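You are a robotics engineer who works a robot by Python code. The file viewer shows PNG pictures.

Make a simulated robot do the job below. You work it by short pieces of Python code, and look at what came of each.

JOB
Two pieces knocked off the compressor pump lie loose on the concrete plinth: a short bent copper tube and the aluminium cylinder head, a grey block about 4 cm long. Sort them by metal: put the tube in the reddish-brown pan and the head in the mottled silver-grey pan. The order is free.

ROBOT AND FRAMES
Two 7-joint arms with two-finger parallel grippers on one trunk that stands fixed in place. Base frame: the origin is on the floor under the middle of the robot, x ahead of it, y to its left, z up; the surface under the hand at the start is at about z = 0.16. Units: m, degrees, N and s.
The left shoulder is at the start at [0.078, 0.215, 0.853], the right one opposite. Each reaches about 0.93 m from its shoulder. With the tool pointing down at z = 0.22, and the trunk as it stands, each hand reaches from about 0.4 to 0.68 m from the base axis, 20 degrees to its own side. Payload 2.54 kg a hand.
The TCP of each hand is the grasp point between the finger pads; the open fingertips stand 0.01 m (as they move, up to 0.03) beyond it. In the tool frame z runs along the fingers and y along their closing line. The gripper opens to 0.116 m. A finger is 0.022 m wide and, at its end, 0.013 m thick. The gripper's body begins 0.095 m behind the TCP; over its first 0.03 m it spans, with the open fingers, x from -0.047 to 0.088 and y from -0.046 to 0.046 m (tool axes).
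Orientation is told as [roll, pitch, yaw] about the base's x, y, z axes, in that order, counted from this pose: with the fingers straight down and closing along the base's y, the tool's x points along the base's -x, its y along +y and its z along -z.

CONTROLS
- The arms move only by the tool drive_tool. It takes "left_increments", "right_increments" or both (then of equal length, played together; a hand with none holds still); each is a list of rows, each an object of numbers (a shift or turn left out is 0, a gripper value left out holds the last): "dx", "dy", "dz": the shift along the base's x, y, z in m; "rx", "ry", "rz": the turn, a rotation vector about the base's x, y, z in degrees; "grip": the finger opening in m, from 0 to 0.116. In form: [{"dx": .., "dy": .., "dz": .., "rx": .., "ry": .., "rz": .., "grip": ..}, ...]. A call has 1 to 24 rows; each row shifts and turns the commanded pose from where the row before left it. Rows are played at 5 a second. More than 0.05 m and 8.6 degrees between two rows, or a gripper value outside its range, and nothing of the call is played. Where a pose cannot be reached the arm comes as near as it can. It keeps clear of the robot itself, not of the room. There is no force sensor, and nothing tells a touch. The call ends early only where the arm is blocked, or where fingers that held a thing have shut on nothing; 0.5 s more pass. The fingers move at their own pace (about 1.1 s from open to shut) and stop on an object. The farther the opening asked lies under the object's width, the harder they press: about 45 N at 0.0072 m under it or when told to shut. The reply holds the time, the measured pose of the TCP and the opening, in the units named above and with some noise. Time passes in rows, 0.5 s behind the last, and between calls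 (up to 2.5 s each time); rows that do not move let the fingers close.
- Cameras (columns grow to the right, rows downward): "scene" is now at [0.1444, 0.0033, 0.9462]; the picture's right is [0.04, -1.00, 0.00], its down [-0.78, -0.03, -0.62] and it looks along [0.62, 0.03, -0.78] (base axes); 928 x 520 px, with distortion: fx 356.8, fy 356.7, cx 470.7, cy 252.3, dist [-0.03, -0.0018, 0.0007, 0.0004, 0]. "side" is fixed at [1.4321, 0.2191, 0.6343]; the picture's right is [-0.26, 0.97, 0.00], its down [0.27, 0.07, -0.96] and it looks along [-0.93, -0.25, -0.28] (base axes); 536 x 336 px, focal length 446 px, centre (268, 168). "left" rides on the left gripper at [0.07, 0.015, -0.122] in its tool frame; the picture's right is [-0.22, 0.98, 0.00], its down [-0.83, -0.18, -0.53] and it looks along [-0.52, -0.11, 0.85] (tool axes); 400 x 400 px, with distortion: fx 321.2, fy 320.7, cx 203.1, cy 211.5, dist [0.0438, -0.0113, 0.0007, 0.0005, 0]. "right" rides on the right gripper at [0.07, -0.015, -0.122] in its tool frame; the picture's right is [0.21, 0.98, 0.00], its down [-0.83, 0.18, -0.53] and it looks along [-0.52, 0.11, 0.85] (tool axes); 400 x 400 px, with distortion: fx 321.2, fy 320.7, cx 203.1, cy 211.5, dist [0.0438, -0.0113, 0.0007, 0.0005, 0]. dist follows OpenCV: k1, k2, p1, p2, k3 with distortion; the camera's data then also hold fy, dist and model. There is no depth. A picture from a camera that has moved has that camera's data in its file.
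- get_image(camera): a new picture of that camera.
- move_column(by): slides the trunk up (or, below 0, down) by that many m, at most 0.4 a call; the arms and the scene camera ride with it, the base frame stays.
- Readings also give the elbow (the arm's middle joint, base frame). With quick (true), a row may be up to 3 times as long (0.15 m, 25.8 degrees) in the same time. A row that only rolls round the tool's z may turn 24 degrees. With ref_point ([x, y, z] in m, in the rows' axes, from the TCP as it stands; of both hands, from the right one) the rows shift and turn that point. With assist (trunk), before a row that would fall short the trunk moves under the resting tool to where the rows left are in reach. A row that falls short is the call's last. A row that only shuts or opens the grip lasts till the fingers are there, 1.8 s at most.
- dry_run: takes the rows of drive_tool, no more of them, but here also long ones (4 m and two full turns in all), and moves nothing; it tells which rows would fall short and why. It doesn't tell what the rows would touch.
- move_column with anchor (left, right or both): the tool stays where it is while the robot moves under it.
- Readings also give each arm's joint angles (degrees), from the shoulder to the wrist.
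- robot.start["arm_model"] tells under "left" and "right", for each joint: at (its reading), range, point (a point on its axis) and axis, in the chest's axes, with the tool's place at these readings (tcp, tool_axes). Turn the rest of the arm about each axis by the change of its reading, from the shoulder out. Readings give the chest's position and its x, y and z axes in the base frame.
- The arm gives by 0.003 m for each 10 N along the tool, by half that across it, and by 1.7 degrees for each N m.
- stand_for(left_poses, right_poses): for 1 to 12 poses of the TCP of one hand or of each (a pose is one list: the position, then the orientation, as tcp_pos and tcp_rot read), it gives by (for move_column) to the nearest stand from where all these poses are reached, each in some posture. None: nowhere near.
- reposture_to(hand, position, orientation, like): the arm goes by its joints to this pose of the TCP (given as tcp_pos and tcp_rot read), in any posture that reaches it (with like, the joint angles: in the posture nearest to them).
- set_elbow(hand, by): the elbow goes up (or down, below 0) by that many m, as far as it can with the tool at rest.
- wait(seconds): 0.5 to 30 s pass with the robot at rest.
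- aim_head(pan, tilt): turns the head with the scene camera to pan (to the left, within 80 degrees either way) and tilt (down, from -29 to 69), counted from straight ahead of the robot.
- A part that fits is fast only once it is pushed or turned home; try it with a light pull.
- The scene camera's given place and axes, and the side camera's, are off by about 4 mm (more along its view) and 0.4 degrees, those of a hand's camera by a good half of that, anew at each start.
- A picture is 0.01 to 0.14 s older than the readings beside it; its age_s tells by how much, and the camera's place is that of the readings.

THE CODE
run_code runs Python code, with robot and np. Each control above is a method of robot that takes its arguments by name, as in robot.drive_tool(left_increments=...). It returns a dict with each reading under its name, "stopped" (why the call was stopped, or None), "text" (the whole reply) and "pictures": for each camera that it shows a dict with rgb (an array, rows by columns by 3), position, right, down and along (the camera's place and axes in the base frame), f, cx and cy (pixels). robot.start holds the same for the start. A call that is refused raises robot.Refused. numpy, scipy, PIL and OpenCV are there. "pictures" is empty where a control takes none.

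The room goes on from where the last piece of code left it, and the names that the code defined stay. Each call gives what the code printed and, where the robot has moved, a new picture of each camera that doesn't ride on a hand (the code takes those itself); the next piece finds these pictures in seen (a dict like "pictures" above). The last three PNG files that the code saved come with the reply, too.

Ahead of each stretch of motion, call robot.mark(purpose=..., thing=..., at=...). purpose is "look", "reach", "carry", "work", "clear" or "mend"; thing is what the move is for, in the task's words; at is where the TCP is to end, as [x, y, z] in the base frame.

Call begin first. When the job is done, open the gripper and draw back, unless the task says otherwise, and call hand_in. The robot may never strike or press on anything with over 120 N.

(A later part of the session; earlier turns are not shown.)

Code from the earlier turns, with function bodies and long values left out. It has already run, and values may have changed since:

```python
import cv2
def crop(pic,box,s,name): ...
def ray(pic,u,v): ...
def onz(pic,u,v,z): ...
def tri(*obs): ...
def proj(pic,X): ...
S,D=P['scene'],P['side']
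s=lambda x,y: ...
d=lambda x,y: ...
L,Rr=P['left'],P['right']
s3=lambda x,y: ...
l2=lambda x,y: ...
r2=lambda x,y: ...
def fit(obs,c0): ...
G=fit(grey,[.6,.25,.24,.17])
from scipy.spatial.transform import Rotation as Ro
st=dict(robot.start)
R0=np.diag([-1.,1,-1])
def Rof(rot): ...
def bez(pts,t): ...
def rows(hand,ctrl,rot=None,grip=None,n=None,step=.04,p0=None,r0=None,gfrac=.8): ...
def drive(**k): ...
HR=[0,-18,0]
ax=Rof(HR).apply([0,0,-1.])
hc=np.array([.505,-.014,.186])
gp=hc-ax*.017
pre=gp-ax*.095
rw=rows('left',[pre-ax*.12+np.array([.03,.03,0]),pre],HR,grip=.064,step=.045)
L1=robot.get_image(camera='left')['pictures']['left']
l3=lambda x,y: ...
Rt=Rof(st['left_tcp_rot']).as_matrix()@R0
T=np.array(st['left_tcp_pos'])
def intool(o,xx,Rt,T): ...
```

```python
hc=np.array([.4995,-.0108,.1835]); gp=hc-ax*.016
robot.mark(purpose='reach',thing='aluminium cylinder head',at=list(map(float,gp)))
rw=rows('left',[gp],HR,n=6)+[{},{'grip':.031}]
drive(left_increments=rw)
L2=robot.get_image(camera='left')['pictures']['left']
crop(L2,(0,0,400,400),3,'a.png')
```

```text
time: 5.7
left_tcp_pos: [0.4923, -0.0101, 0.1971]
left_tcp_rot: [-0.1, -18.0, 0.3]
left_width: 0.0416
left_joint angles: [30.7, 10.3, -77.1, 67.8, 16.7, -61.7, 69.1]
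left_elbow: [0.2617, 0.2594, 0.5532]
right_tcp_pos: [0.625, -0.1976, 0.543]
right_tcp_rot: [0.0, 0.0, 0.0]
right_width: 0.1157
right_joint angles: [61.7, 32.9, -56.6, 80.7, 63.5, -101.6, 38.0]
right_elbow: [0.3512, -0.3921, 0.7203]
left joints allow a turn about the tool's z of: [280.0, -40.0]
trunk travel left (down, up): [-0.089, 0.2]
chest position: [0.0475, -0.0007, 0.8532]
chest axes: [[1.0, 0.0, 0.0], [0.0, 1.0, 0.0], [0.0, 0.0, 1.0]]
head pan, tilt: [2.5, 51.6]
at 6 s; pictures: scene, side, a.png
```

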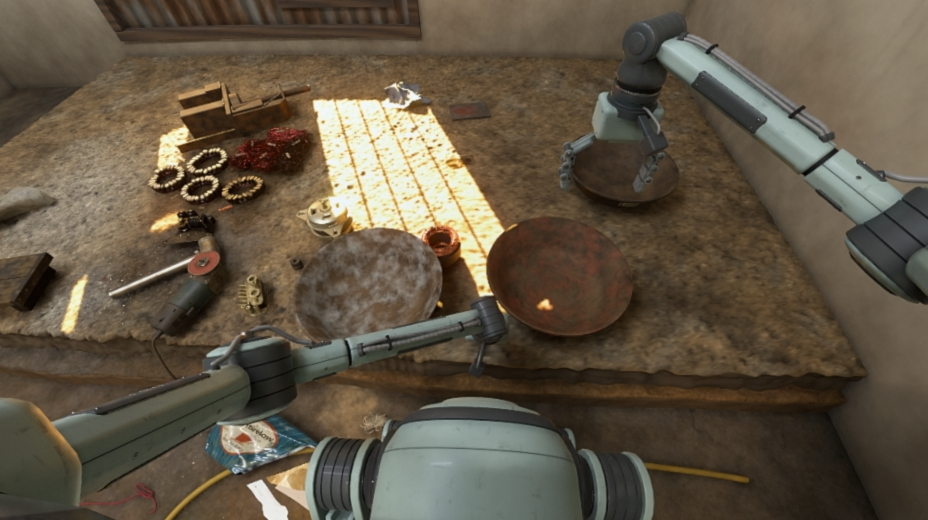

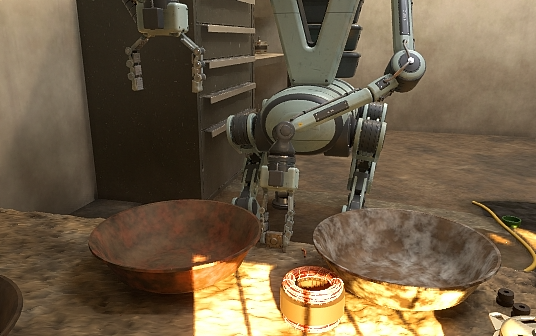

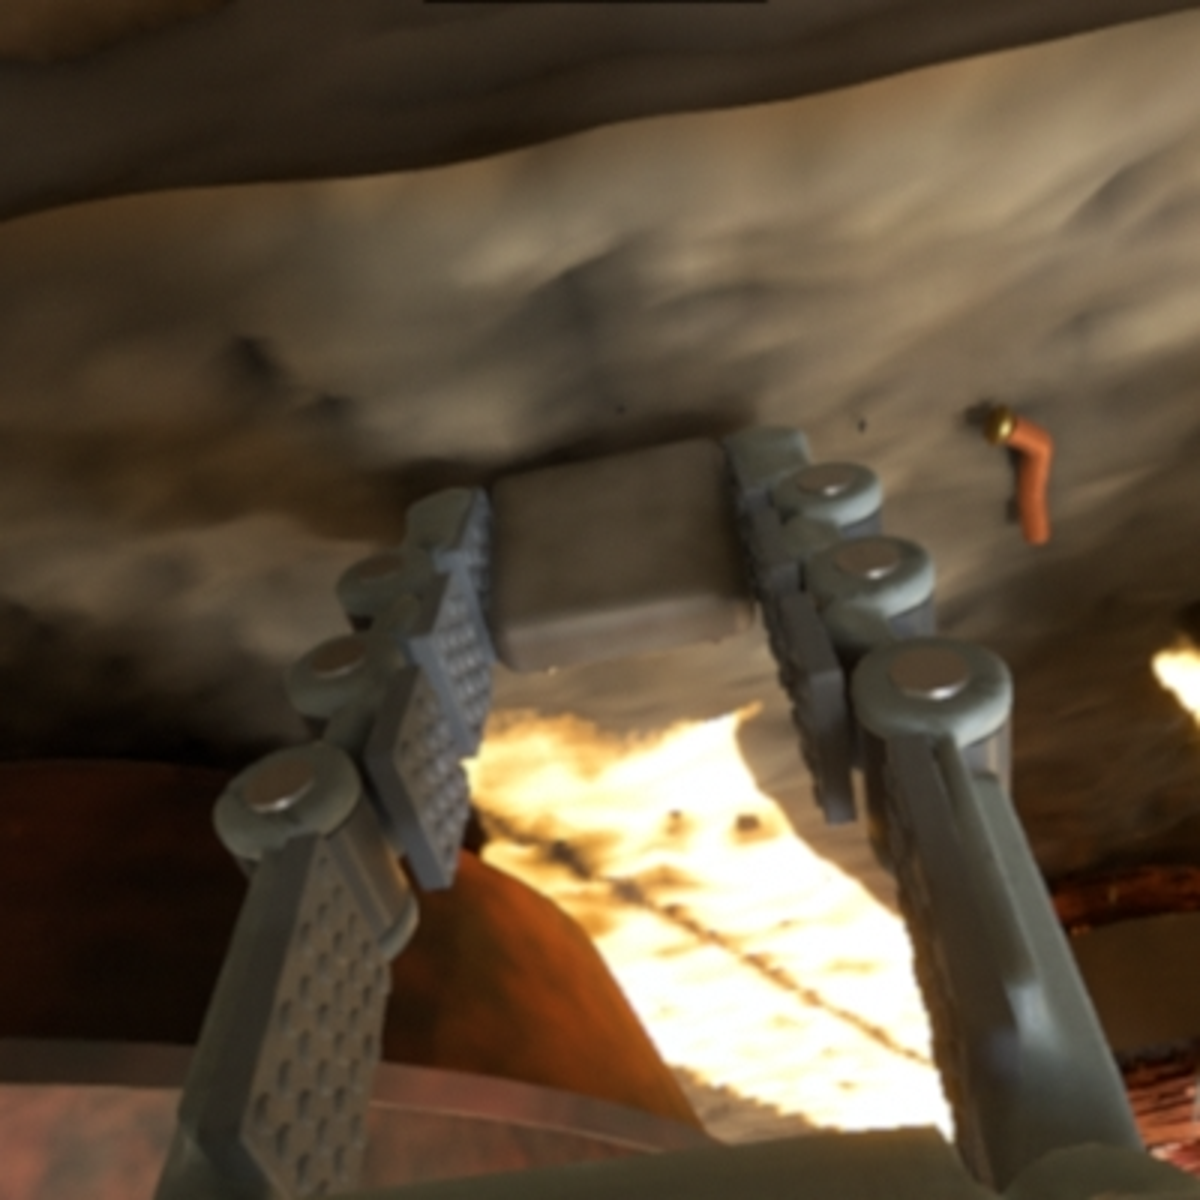

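```python
m3=lambda x,y:(L2,x/3-.5,y/3-.5)
print('speck',tri(l3(628,235),m3(621,409)),tri(l3(793,247),m3(862,425)))
print('tube',tri(l3(888,244),m3(1001,427)),tri(l3(924,339),m3(1037,538)))
cmdL=pre+(gp-np.array([0.4708,-0.0151,0.2946]))
def path(hand,pts,p0,r0,rot,n,grip=None):
    pts=np.array([p0]+list(pts),float)
    t=np.r_[0,np.cumsum(np.linalg.norm(np.diff(pts,axis=0),axis=1))]
    from scipy.interpolate import PchipInterpolator
    C=PchipInterpolator(t,pts)(np.linspace(0,t[-1],300))
    sl=np.r_[0,np.cumsum(np.linalg.norm(np.diff(C,axis=0),axis=1))]
    rv=(Rof(rot)*Rof(r0).inv()).as_rotvec(degrees=True)
    w=np.sin(np.pi*(np.arange(n)+.5)/n)**.6; u=np.r_[0,np.cumsum(w)/w.sum()]
    Q=np.stack([np.interp(u*sl[-1],sl,C[:,i]) for i in range(3)],1)
    out=[]
    for i in range(n):
        r=dict(zip(['dx','dy','dz','rx','ry','rz'],map(float,np.r_[Q[i+1]-Q[i],rv*(u[i+1]-u[i])])))
        if grip is not None: r['grip']=float(grip)
        out.append(r)
    return out,Q
tgt=np.array([.585,.262,.225])
rw,Q=path('left',[[.485,-.008,.26],[.495,.025,.315],[.53,.12,.335],[.572,.225,.305],tgt],cmdL,HR,HR,17)
print(Q)
dr=robot.dry_run(left_increments=rw)['text'];print(dr)
if dr.startswith('every'):
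    robot.mark(purpose='carry',thing='aluminium cylinder head',at=[.585,.262,.201])
    drive(left_increments=rw); cmdL=tgt
    L3=robot.get_image(camera='left')['pictures']['left']
    crop(L3,(0,0,400,400),3,'a.png')
```

```text
speck (array([ 0.4858, -0.0039,  0.1613]), [0.0011, 0.0011]) (array([0.4957, 0.0345, 0.1661]), [0.0006, 0.0006])
tube (array([0.4988, 0.0561, 0.1696]), [0.0002, 0.0002]) (array([0.5308, 0.067 , 0.1661]), [0.0002, 0.0002])
[[ 0.4941 -0.0097  0.1966]
 [ 0.492  -0.0097  0.2049]
 [ 0.4886 -0.0095  0.2209]
 [ 0.4858 -0.0088  0.2426]
 [ 0.4853 -0.0066  0.2687]
 [ 0.4889  0.0057  0.2953]
 [ 0.4961  0.0283  0.3166]
 [ 0.5069  0.0589  0.3269]
 [ 0.5191  0.0914  0.333 ]
 [ 0.5317  0.1245  0.3349]
 [ 0.5447  0.157   0.331 ]
 [ 0.5572  0.1877  0.3228]
 [ 0.5684  0.2155  0.311 ]
 [ 0.5763  0.2368  0.2924]
 [ 0.5808  0.2491  0.2697]
 [ 0.5833  0.2564  0.2492]
 [ 0.5845  0.2604  0.2333]
 [ 0.585   0.262   0.225 ]]
every row is in reach
time: 9.5
left_tcp_pos: [0.5842, 0.2622, 0.2251]
left_tcp_rot: [-0.1, -18.0, 0.3]
left_width: 0.0416
left_joint angles: [35.3, 36.2, -68.6, 67.9, 40.8, -47.4, 40.4]
left_elbow: [0.2539, 0.4093, 0.6173]
right_tcp_pos: [0.625, -0.1976, 0.5431]
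right_tcp_rot: [0.0, 0.0, 0.0]
right_width: 0.1157
right_joint angles: [61.6, 32.9, -56.6, 80.7, 63.5, -101.6, 38.0]
right_elbow: [0.3512, -0.3921, 0.7203]
left joints allow a turn about the tool's z of: [250.0, -180.0]
trunk travel left (down, up): [-0.089, 0.2]
chest position: [0.0475, -0.0007, 0.8537]
chest axes: [[1.0, 0.0, 0.0], [0.0, 1.0, 0.0], [0.0, 0.0, 1.0]]
head pan, tilt: [2.5, 51.6]
at 9 s; pictures: scene, side, a.png
```

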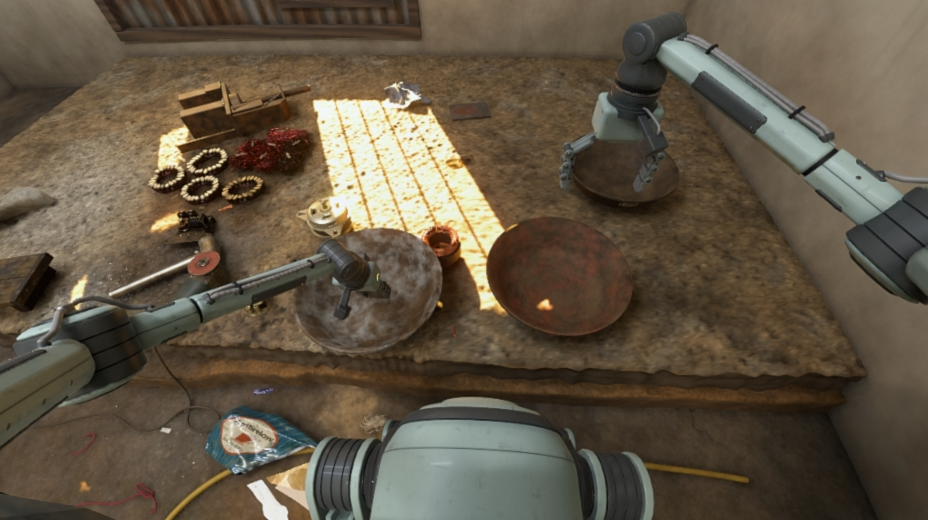

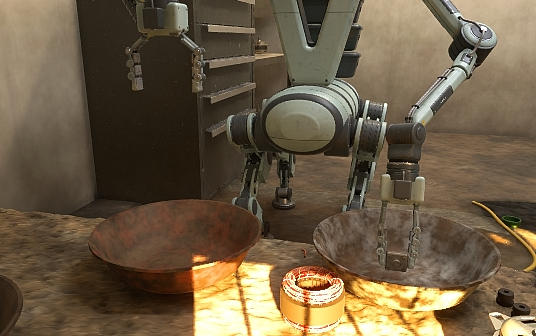

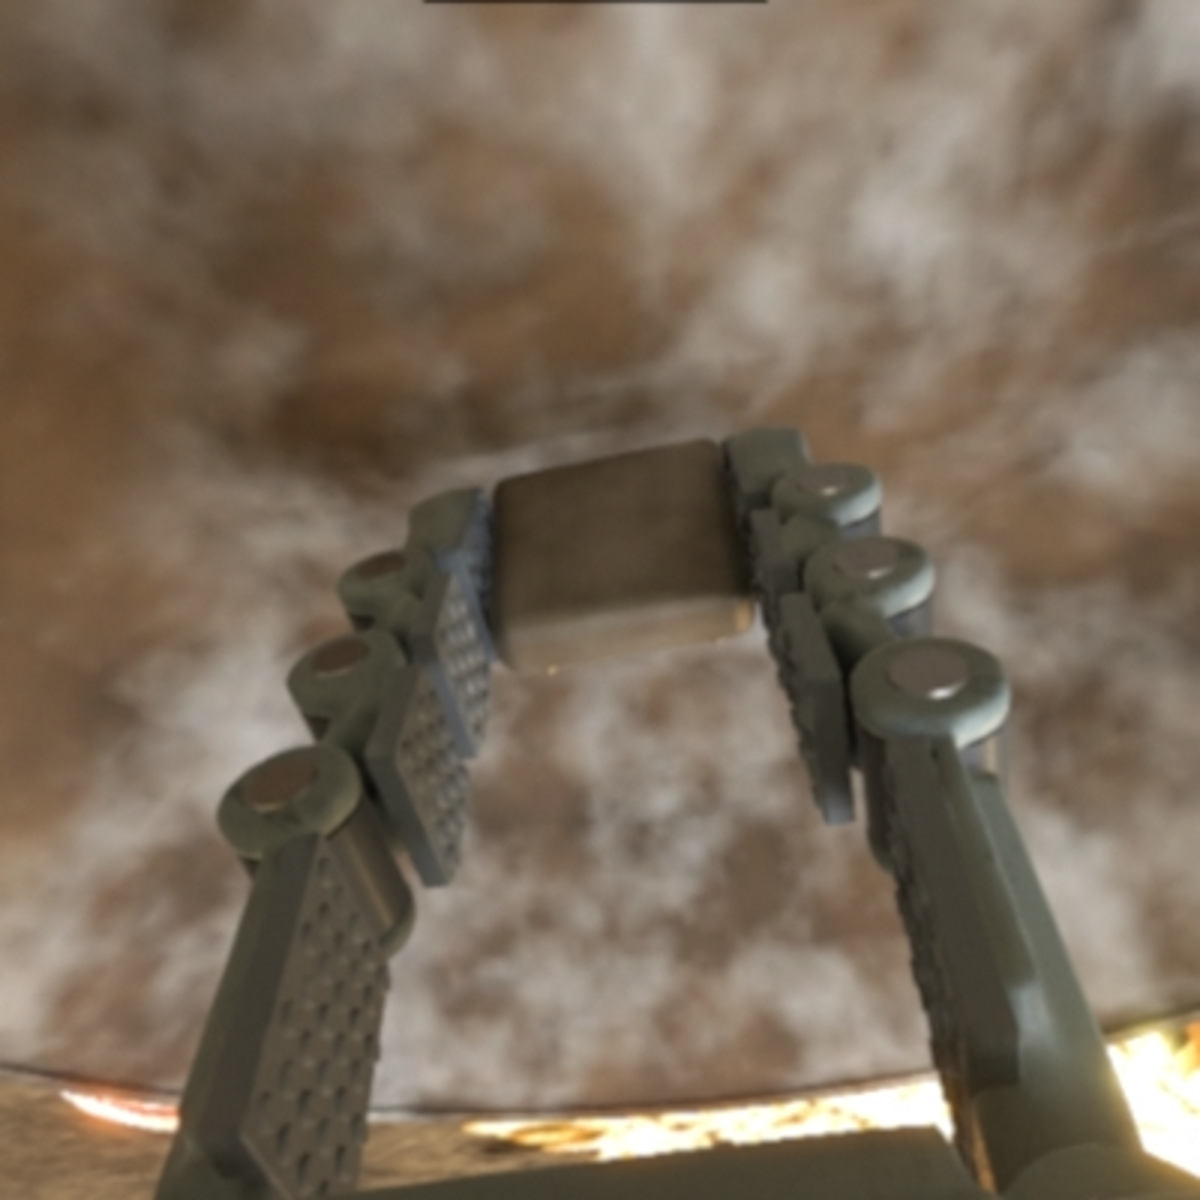

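```python
from scipy.ndimage import gaussian_filter as gf
def ortho(pic,xs,ys,z):
    X,Y=np.meshgrid(xs,ys,indexing='ij');uv=proj(pic,np.stack([X.ravel(),Y.ravel(),np.full(X.size,z)],1)).reshape(*X.shape,2).astype(np.float32)
    return cv2.remap(pic['rgb'].astype(np.float32),uv[...,0],uv[...,1],cv2.INTER_LINEAR)
def feat(o,s1=1.5,s2=12):
    g=np.log(o[...,2]+8);g=gf(g,s1)-gf(g,s2);return (g-g.mean())/g.std()
def sweep(A,B,xr,yr,zs,**k):
    xs=np.arange(*xr,.001);ys=np.arange(*yr,.001)
    sc=[float((feat(ortho(A,xs,ys,z),**k)*feat(ortho(B,xs,ys,z),**k)).mean()) for z in zs]
    i=int(np.argmax(sc));return round(float(zs[i]),4),round(sc[i],2)
zs=np.arange(.145,.195,.001)
for xr,yr in [((.52,.575),(.22,.31)),((.54,.58),(.28,.34)),((.54,.58),(.19,.25))]:
    print(xr,yr,sweep(L,L3,xr,yr,zs),sweep(S,L3,xr,yr,zs),sweep(S,L,xr,yr,zs))
print(sweep(L,L3,(.655,.69),(.235,.28),zs), sweep(S,L,(.54,.65),(.21,.32),zs))
print('plinth S-L',sweep(S,L,(.50,.58),(.47,.51),zs))
print('plinth L1-L2',sweep(L1,L2,(.46,.49),(-.08,.08),zs),sweep(L1,L2,(.48,.56),(.07,.11),zs),sweep(L1,L2,(.46,.52),(-.12,-.05),zs))
print('plinth S-L1',sweep(S,L1,(.46,.49),(-.08,.08),zs))
print('red S-R',sweep(S,Rr,(.59,.70),(-.24,-.13),zs))
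print('tube', tri(l2(52,126),l3(888,244),m3(1001,427),d(505,345)))
```

```text
(0.52, 0.575) (0.22, 0.31) (0.166, 0.3) (0.145, 0.15) (0.155, 0.26)
(0.54, 0.58) (0.28, 0.34) (0.167, 0.76) (0.166, 0.41) (0.153, 0.5)
(0.54, 0.58) (0.19, 0.25) (0.165, 0.85) (0.151, 0.68) (0.16, 0.34)
(0.165, 0.64) (0.157, 0.27)
plinth S-L (0.195, 0.08)
plinth L1-L2 (0.152, 0.68) (0.186, 0.34) (0.186, 0.1)
plinth S-L1 (0.145, 0.45)
red S-R (0.165, 0.92)
tube (array([0.5036, 0.0573, 0.1629]), [0.0043, 0.0007, 0.0016, 0.0056])
at 9 s; pictures: none, as the robot has not moved
```

```python
tgt=np.array([.585,.262,.2005])
robot.mark(purpose='carry',thing='aluminium cylinder head',at=list(map(float,tgt)))
drive(left_increments=rows('left',[tgt],None,n=3,p0=cmdL)); cmdL=tgt
L4=robot.get_image(camera='left')['pictures']['left']
crop(L4,(0,0,400,400),2,'a.png')
up=np.array([.525,.30,.42])
robot.mark(purpose='clear',thing='aluminium cylinder head',at=list(map(float,up)))
rw=[{'grip':.068}]+rows('left',[cmdL+[-.02,0,.13],up],None,n=8,p0=cmdL)
drive(left_increments=rw); cmdL=up
L5=robot.get_image(camera='left')['pictures']['left']
crop(L5,(0,0,400,400),2,'b.png')
```

```text
time: 10.3
left_tcp_pos: [0.5842, 0.2607, 0.2008]
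left_tcp_rot: [0.0, -18.1, 0.3]
left_width: 0.0416
left_joint angles: [34.6, 33.2, -68.7, 62.2, 40.6, -44.4, 38.8]
left_elbow: [0.256, 0.3923, 0.605]
right_tcp_pos: [0.6249, -0.1976, 0.5431]
right_tcp_rot: [0.0, 0.0, 0.0]
right_width: 0.1157
right_joint angles: [61.6, 32.9, -56.6, 80.7, 63.5, -101.6, 38.0]
right_elbow: [0.3512, -0.3921, 0.7203]
left joints allow a turn about the tool's z of: [250.0, -180.0]
trunk travel left (down, up): [-0.089, 0.2]
chest position: [0.0474, -0.0007, 0.8537]
chest axes: [[1.0, 0.0, 0.0001], [0.0, 1.0, 0.0001], [-0.0001, -0.0001, 1.0]]
head pan, tilt: [2.5, 51.6]
time: 13.3
left_tcp_pos: [0.5251, 0.3001, 0.4187]
left_tcp_rot: [-0.1, -18.1, 0.3]
left_width: 0.0676
left_joint angles: [37.5, 61.3, -61.1, 108.1, 48.7, -66.6, 47.3]
left_elbow: [0.1977, 0.5132, 0.7145]
right_tcp_pos: [0.625, -0.1975, 0.543]
right_tcp_rot: [0.0, 0.0, 0.0]
right_width: 0.1157
right_joint angles: [61.7, 32.9, -56.6, 80.7, 63.5, -101.6, 38.0]
right_elbow: [0.3506, -0.3887, 0.7166]
left joints allow a turn about the tool's z of: [230.0, -190.0]
trunk travel left (down, up): [-0.089, 0.2]
chest position: [0.0475, -0.0007, 0.8532]
chest axes: [[1.0, 0.0, 0.0], [0.0, 1.0, 0.0], [0.0, 0.0, 1.0]]
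head pan, tilt: [2.5, 51.6]
at 13 s; pictures: scene, side, a.png, b.png
```

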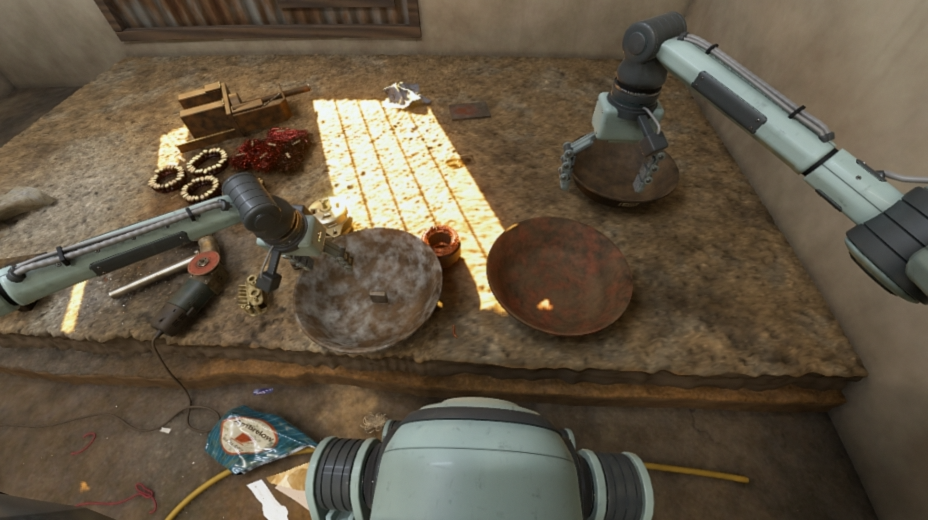

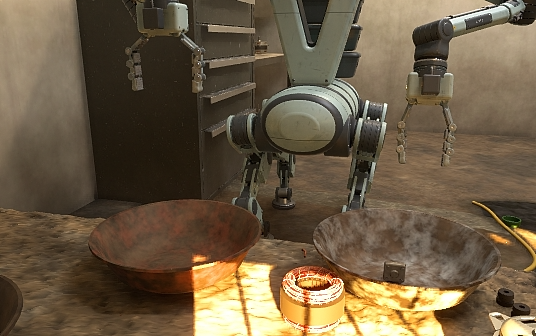

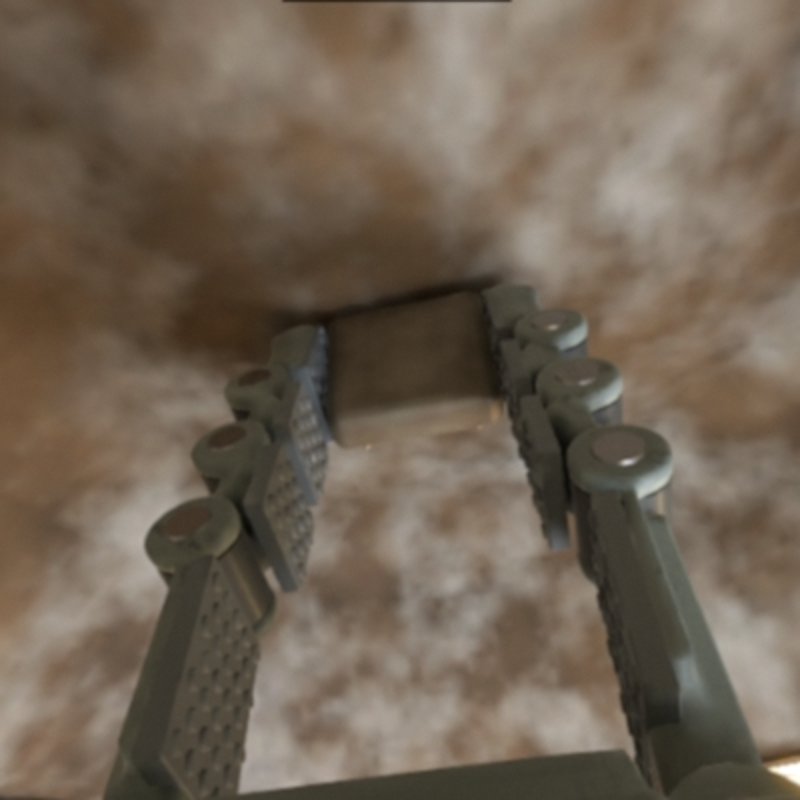

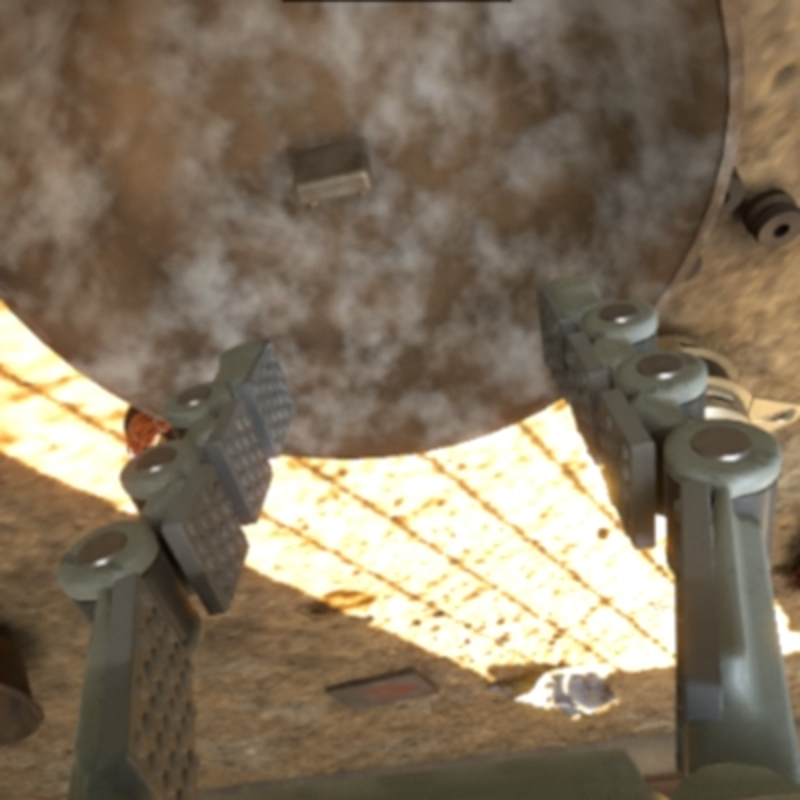

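```python
f2=lambda x,y:(L5,x/2-.5,y/2-.5)
g2=[l2(76,130),l2(130,305),l2(340,426),l2(520,360),l2(605,160),l2(560,5),f2(2,300),f2(100,392),f2(360,459),f2(520,423),f2(744,80),f2(700,245),l3(1129,760),l3(1140,650),(D,313,236),(D,501,258),(D,390,209)]
G2=fit(g2,G)
for o in [m3(1001,427),m3(1040,447),m3(1031,495),m3(1037,538),l3(888,244),l3(917,262),l3(918,305),l3(924,339)]: print(onz(*o,.1635))
print('dia',np.linalg.norm(onz(*m3(1017,490),.1635)-onz(*m3(1046,490),.1635)))
def clear(rot,tip,op,Gq):
    Rm=Rof(rot).as_matrix()@R0;T=tip-Rm[:,2]*.03
    pts=np.array([[x,y,z] for x in(-.015,.015) for y in (op/2+.026,) for z in np.arange(-.095,-.03,.002)]+[[x,.046,-.095] for x in np.arange(-.047,.089,.005)])
    W=pts@Rm.T+T;r=np.linalg.norm(W[:,:2]-Gq[:2],axis=1)-Gq[3];dd=np.hypot(r,W[:,2]-Gq[2]);i=dd.argmin()
    return round(dd[i]*np.sign(r[i]),4),T
for rot in ([0,0,8],[0,-12,10],[3,-12,10],[3,-15,12]):
    print(rot,clear(rot,np.array([.521,.0655,.161]),.022,G),clear(rot,np.array([.521,.0655,.161]),.022,G2)[0])
crop(L2,(290,110,390,200),10,'a.png')
```

```text
[0.5889 0.2699 0.2499 0.1728] [-0.002 -0.001 -0.001 -0.001  0.001  0.001 -0.001  0.003  0.     0.002
  0.    -0.001 -0.003  0.002  0.005 -0.001 -0.   ]
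[0.5042 0.0587 0.1635]
[0.5104 0.0659 0.1635]
[0.5217 0.0658 0.1635]
[0.5336 0.0685 0.1635]
[0.5026 0.0575 0.1635]
[0.5093 0.0648 0.1635]
[0.5219 0.0655 0.1635]
[0.5328 0.0675 0.1635]
dia 0.005378841157979743
[0, 0, 8] (np.float64(0.0017), array([0.521 , 0.0655, 0.191 ])) 0.0028
[0, -12, 10] (np.float64(0.012), array([0.5149, 0.0644, 0.1903])) 0.0128
[3, -12, 10] (np.float64(0.0156), array([0.5151, 0.0629, 0.1903])) 0.0164
[3, -15, 12] (np.float64(0.0192), array([0.5137, 0.0624, 0.1899])) 0.0199
at 13 s; pictures: a.png
```

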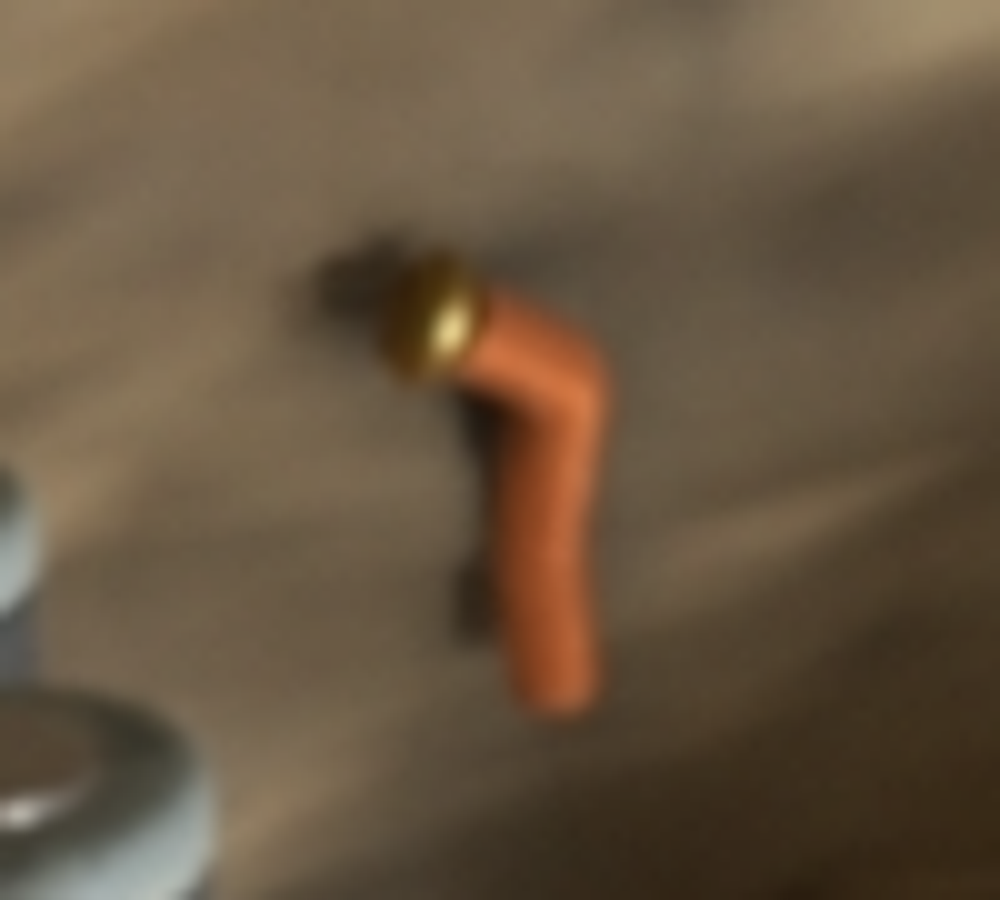

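```python
TR=[2,-10,8]; axr=Rof(TR).apply([0,0,-1.])
tip=np.array([.523,.066,.1625]); gpr=tip-axr*.029
print(clear(TR,tip,.022,G2))
prer=gpr-axr*.05+np.array([0,-.003,0])
cmdR=np.array(st['right_tcp_pos'])
rw=rows('right',[prer-axr*.19+np.array([.02,-.03,0]),prer],TR,grip=.022,step=.042,p0=cmdR,r0=[0,0,0])
dr=robot.dry_run(right_increments=rw+[dict(zip(['dx','dy','dz'],map(float,gpr-prer)))])['text'];print(len(rw),dr)
if dr.startswith('every'):
    robot.mark(purpose='reach',thing='bent copper tube',at=list(map(float,gpr)))
    drive(right_increments=rw); cmdR=prer
    r=robot.get_image(camera='right');R1=r['pictures']['right'];print(prer,r.get('right_tcp_pos'),R1['age_s'])
    crop(R1,(0,0,400,400),3,'a.png')
```

```text
(np.float64(0.0115), array([0.518 , 0.0642, 0.192 ]))
14 every row is in reach
time: 16.5
left_tcp_pos: [0.5253, 0.2998, 0.4186]
left_tcp_rot: [-0.1, -18.1, 0.3]
left_width: 0.0676
left_joint angles: [37.5, 61.3, -61.1, 108.0, 48.8, -66.7, 47.3]
left_elbow: [0.1977, 0.5132, 0.7145]
right_tcp_pos: [0.5098, 0.057, 0.2405]
right_tcp_rot: [1.8, -9.8, 8.1]
right_width: 0.0222
right_joint angles: [38.3, 5.8, -76.8, 64.8, 33.1, -66.8, 54.2]
right_elbow: [0.2983, -0.2283, 0.5814]
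right joints allow a turn about the tool's z of: [80.0, -250.0]
trunk travel left (down, up): [-0.089, 0.2]
chest position: [0.0475, -0.0007, 0.8531]
chest axes: [[1.0, 0.0, 0.0], [0.0, 1.0, 0.0], [0.0, 0.0, 1.0]]
head pan, tilt: [2.5, 51.6]
[0.5098 0.0584 0.2403] None 0.041
at 16 s; pictures: scene, side, a.png
```

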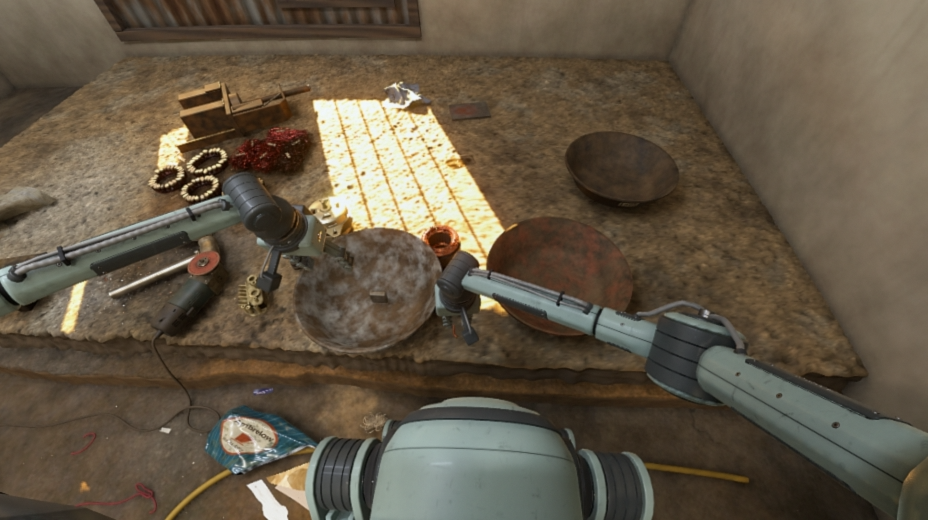

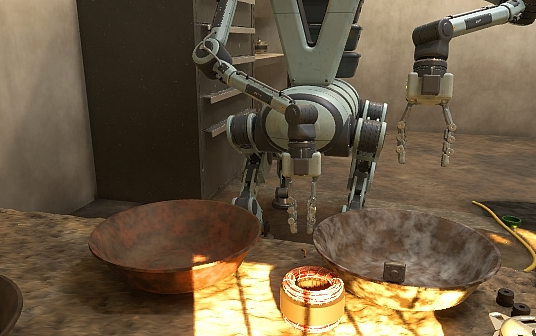

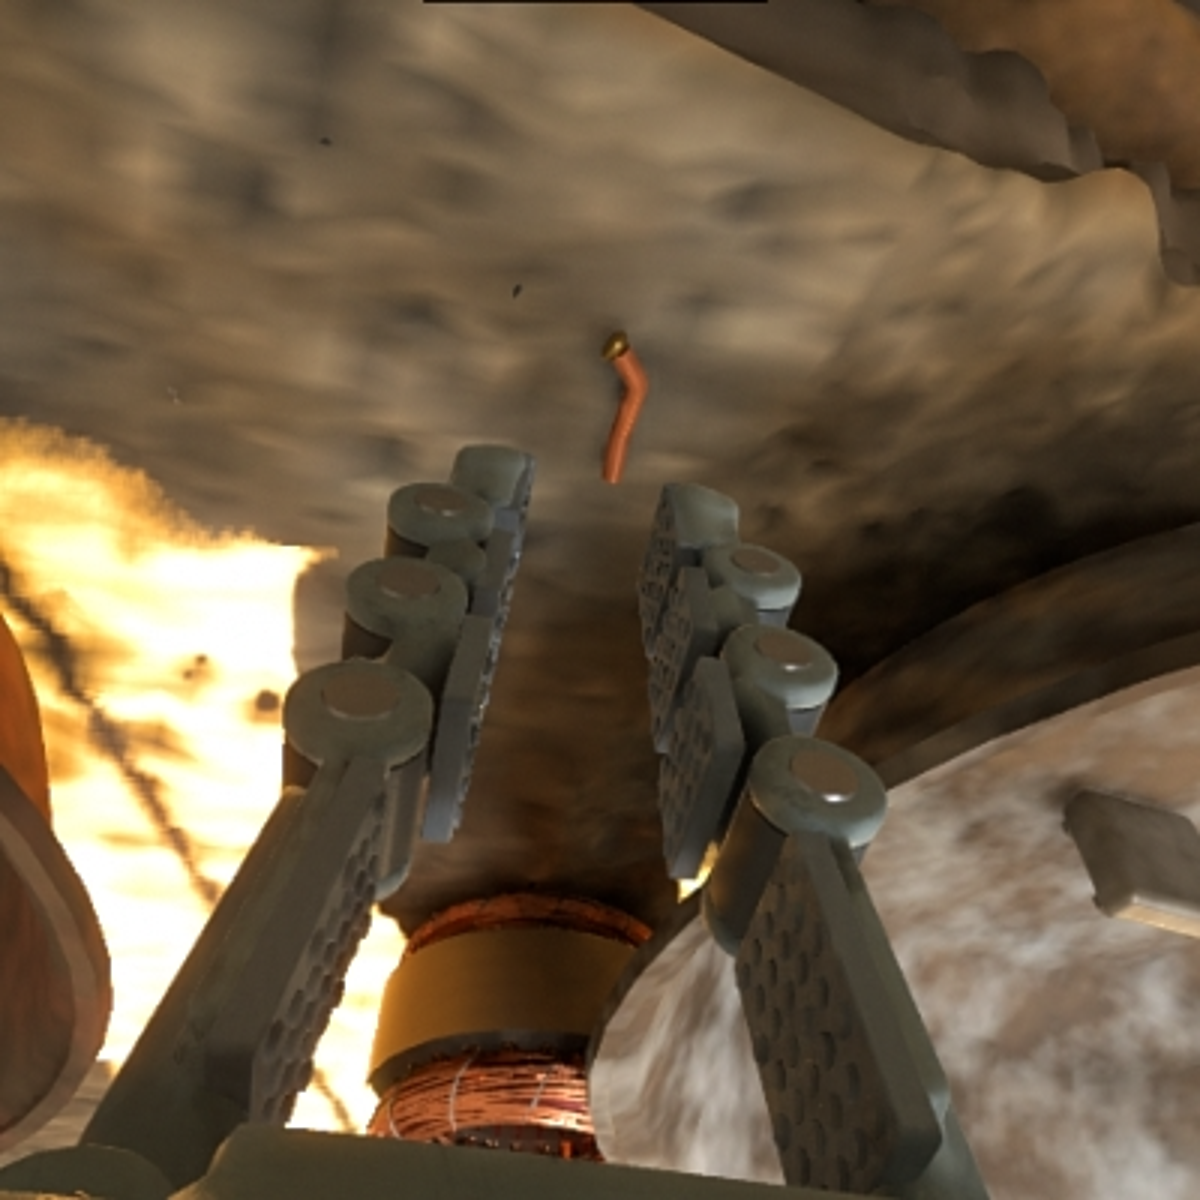

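```python
q3=lambda x,y:(R1,x/3-.5,y/3-.5)
print('speck',tri(q3(325,141),m3(621,409),l3(628,235)),tri(q3(517,291),l3(793,247),m3(862,425)))
print('tube',tri(q3(615,346),l3(888,244),m3(1001,427)),tri(q3(638,385),m3(1040,447),l3(917,262)),tri(q3(611,478),l3(924,339),m3(1037,538)))
for q in [(615,346),(638,385),(622,430),(611,478)]: print(onz(*q3(*q),.1635))
Rt=Rof(st['right_tcp_rot']).as_matrix()@R0; T=np.array(st['right_tcp_pos'])
print(intool(q3(535,456),.011,Rt,T),intool(q3(664,484),.011,Rt,T),intool(q3(638,585),-.011,Rt,T))
print('rim',[ (np.linalg.norm(onz(*q3(*q),.25)[:2]-G2[:2]),onz(*q3(*q),.25)) for q in [(587,1070),(615,985),(660,930),(900,758),(1150,650)]])
crop(R1,(130,90,280,220),8,'a.png')
crop(seen['side'],(270,150,340,270),10,'b.png')
print((proj(D,[T+Rt@[x,y,.029] for x in(-.011,.011) for y in (-.011,.011)])+.5-[270,150])*10)
print((proj(D,[[.5035,.058,.1635],[.533,.068,.1635]])+.5-[270,150])*10)
```

```text
speck (array([ 0.4904, -0.0054,  0.1555]), [0.0029, 0.0021, 0.0017]) (array([0.5032, 0.0351, 0.1571]), [0.003, 0.0018, 0.002])
tube (array([0.5041, 0.0568, 0.164 ]), [0.0032, 0.0017, 0.0018]) (array([0.5109, 0.0642, 0.1635]), [0.0029, 0.0017, 0.0015]) (array([0.5345, 0.067 , 0.1632]), [0.0029, 0.0014, 0.0017])
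[0.5065 0.0545 0.1635]
[0.5129 0.062  0.1635]
[0.524  0.0627 0.1635]
[0.5363 0.0648 0.1635]
[ 0.011  -0.0164  0.0232] [0.011  0.0048 0.0227] [-0.011   0.0058  0.028 ]
rim [(np.float64(0.17906655184959147), array([0.6362, 0.0972, 0.25  ])), (np.float64(0.18069555299938142), array([0.5975, 0.0894, 0.25  ])), (np.float64(0.18045243035743996), array([0.575, 0.09 , 0.25 ])), (np.float64(0.1800967839251117), array([0.5155, 0.1055, 0.25  ])), (np.float64(0.17939779311589804), array([0.4835, 0.1247, 0.25  ]))]
[[295.2002 836.7566]
 [393.711  838.6864]
 [299.9074 812.2139]
 [396.3308 814.04  ]]
[[ 347.6805  997.9393]
 [ 367.562  1060.889 ]]
at 16 s; pictures: a.png, b.png
```

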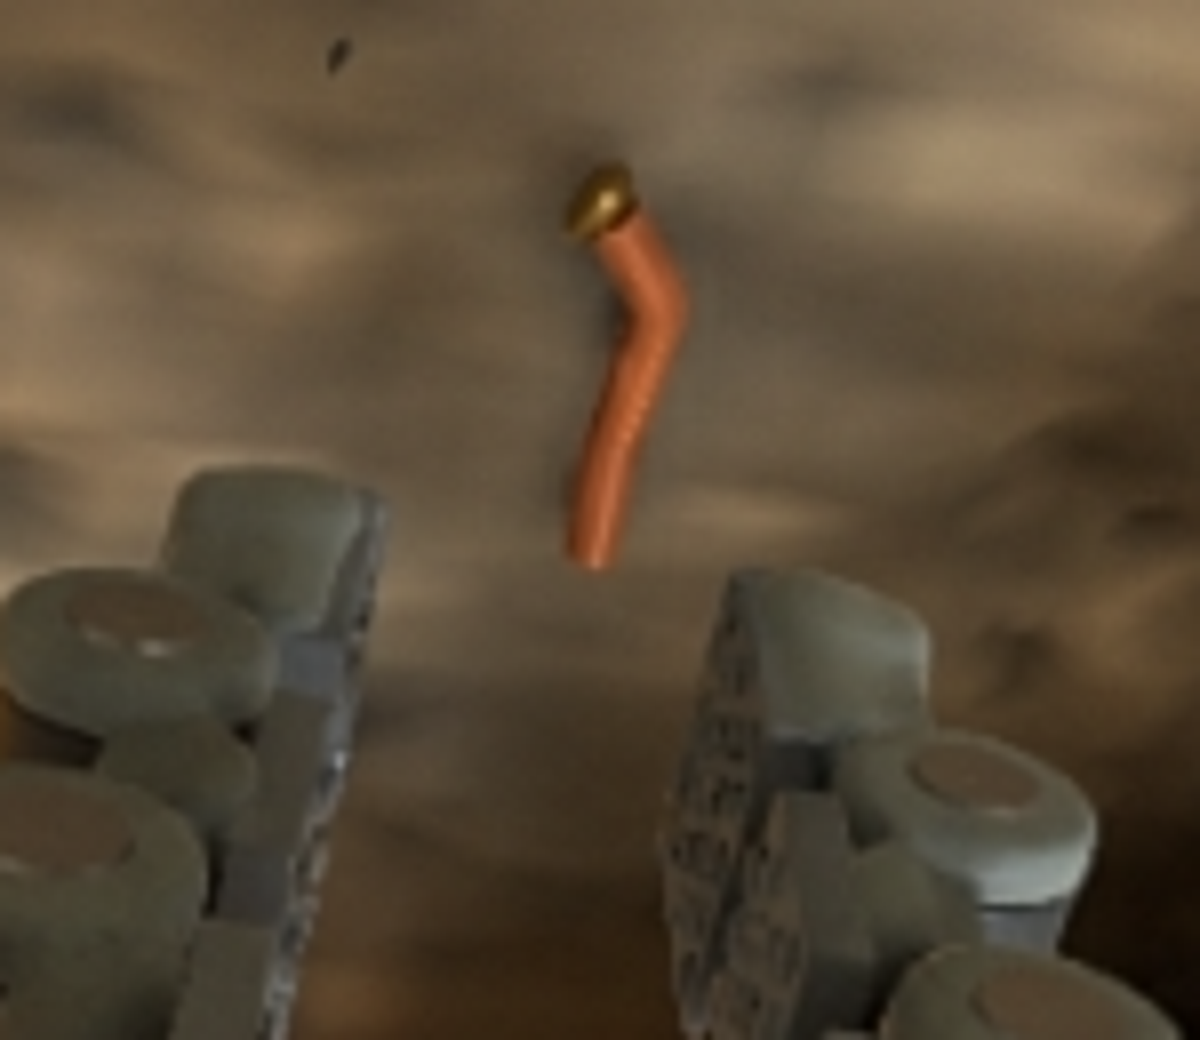

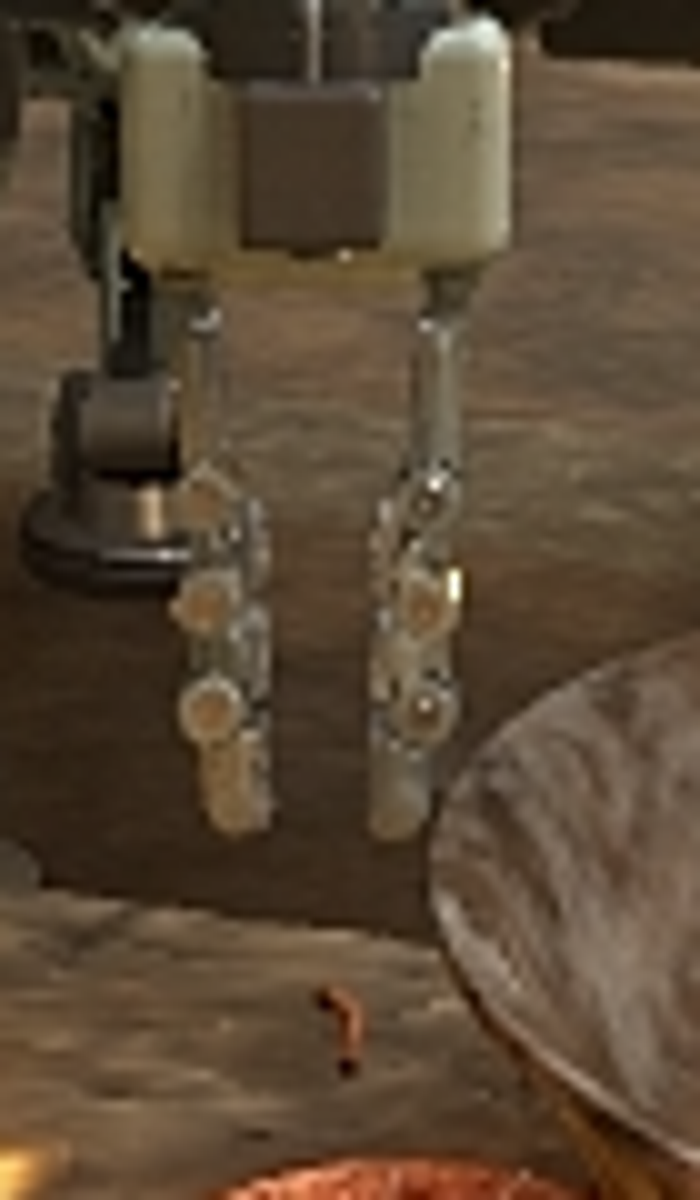

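```python
gpr=np.array([.518,cmdR[1]+.008,.1906])
robot.mark(purpose='reach',thing='bent copper tube',at=list(map(float,gpr)))
drive(right_increments=rows('right',[gpr],None,n=5,p0=cmdR)); cmdR=gpr
R2=robot.get_image(camera='right')['pictures']['right']
crop(R2,(130,110,280,240),8,'a.png')
crop(robot.get_image(camera='side')['pictures']['side'],(270,170,340,280),10,'b.png')
```

```text
time: 17.9
left_tcp_pos: [0.5252, 0.2998, 0.4186]
left_tcp_rot: [-0.1, -18.1, 0.3]
left_width: 0.0676
left_joint angles: [37.5, 61.3, -61.1, 108.0, 48.8, -66.7, 47.3]
left_elbow: [0.1977, 0.5132, 0.7145]
right_tcp_pos: [0.5189, 0.0651, 0.1916]
right_tcp_rot: [1.8, -9.8, 8.1]
right_width: 0.0222
right_joint angles: [37.2, -1.3, -76.6, 48.4, 32.9, -57.8, 49.5]
right_elbow: [0.2907, -0.1855, 0.5752]
right joints allow a turn about the tool's z of: [80.0, -240.0]
trunk travel left (down, up): [-0.089, 0.2]
chest position: [0.0474, -0.0007, 0.8532]
chest axes: [[1.0, 0.0, 0.0001], [0.0, 1.0, 0.0], [-0.0001, 0.0, 1.0]]
head pan, tilt: [2.5, 51.6]
at 18 s; pictures: scene, side, a.png, b.png
```

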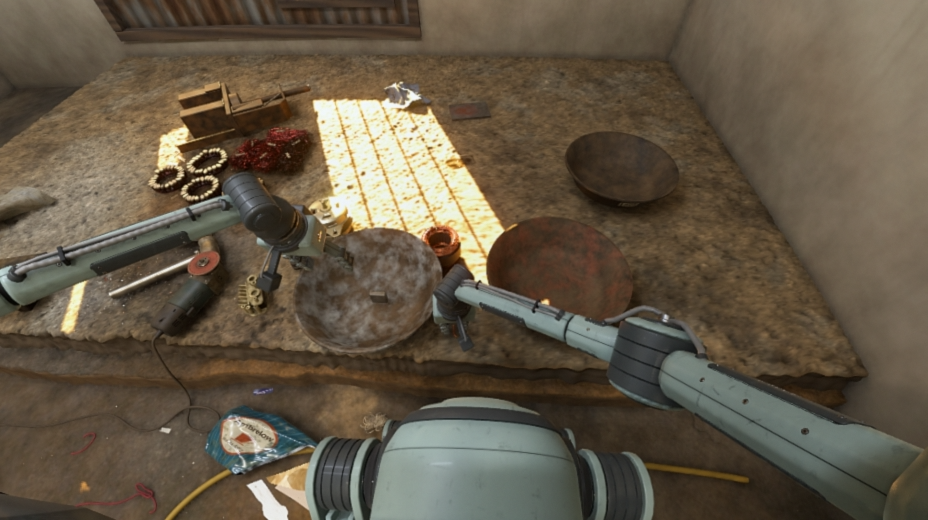

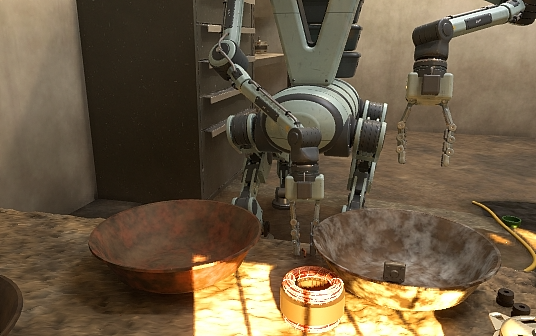

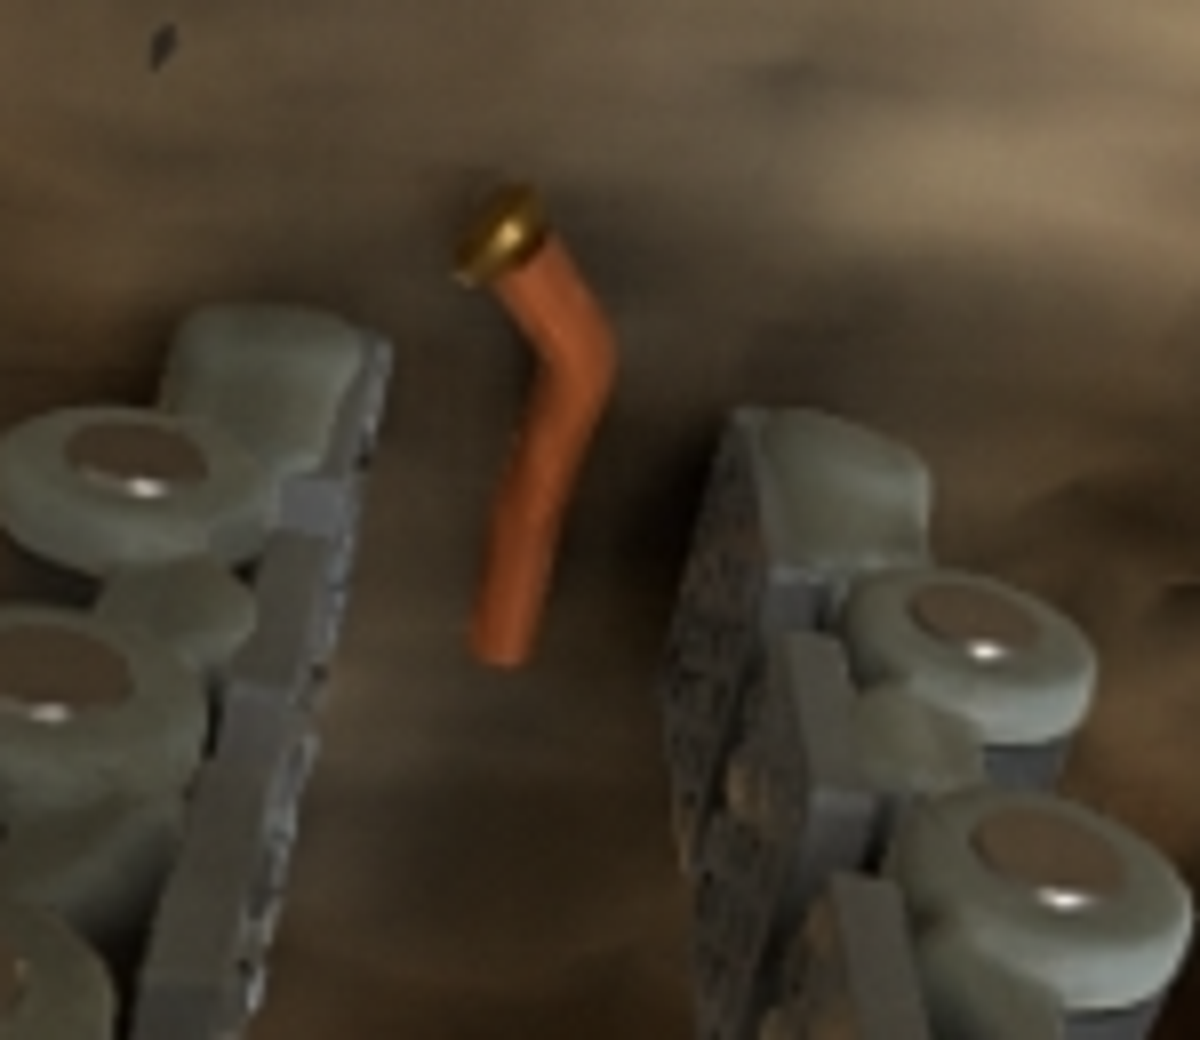

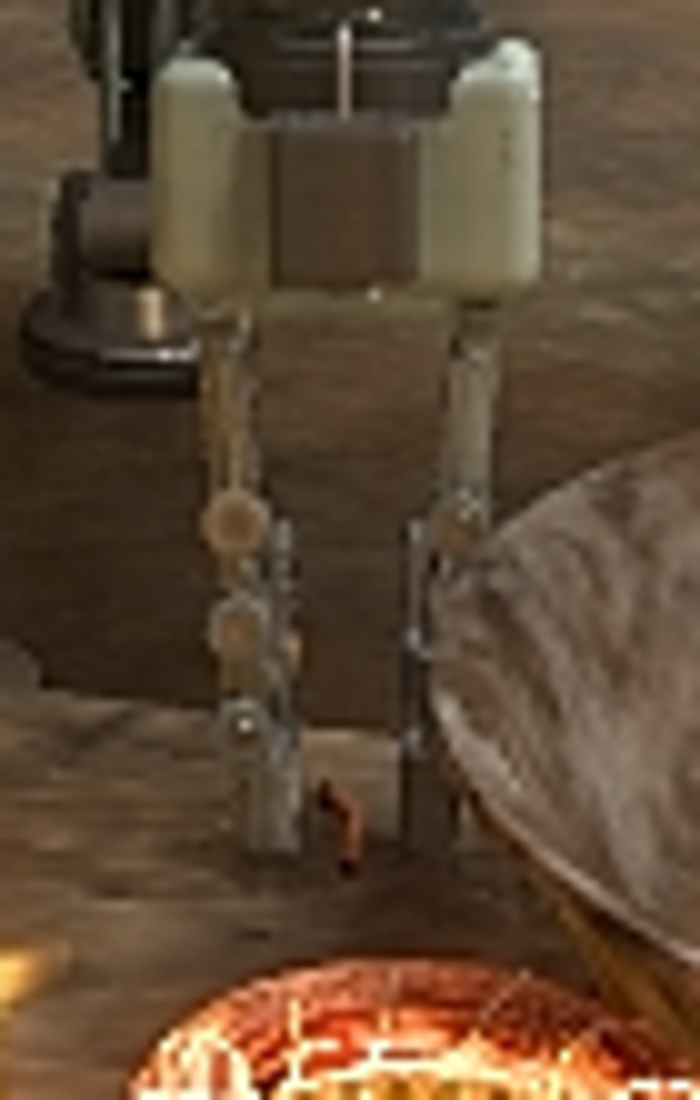

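```python
drive(right_increments=[{'dz':-.0022,'dx':.0005},{'grip':0.0}]); cmdR=cmdR+[.0005,0,-.0022]
R3=robot.get_image(camera='right')['pictures']['right']
crop(R3,(130,110,280,240),8,'a.png')
crop(robot.get_image(camera='side')['pictures']['side'],(270,170,340,280),10,'b.png')
```

```text
time: 18.9
left_tcp_pos: [0.5252, 0.2998, 0.4185]
left_tcp_rot: [-0.1, -18.1, 0.3]
left_width: 0.0676
left_joint angles: [37.5, 61.3, -61.1, 108.0, 48.8, -66.7, 47.3]
left_elbow: [0.1977, 0.5132, 0.7145]
right_tcp_pos: [0.519, 0.0651, 0.191]
right_tcp_rot: [1.8, -9.8, 8.2]
right_width: 0.0045
right_joint angles: [37.1, -1.5, -76.6, 47.8, 32.9, -57.5, 49.4]
right_elbow: [0.2927, -0.1849, 0.5779]
right joints allow a turn about the tool's z of: [80.0, -240.0]
trunk travel left (down, up): [-0.089, 0.2]
chest position: [0.0474, -0.0007, 0.8531]
chest axes: [[1.0, 0.0, 0.0002], [0.0, 1.0, 0.0], [-0.0002, 0.0, 1.0]]
head pan, tilt: [2.5, 51.6]
at 19 s; pictures: scene, side, a.png, b.png
```

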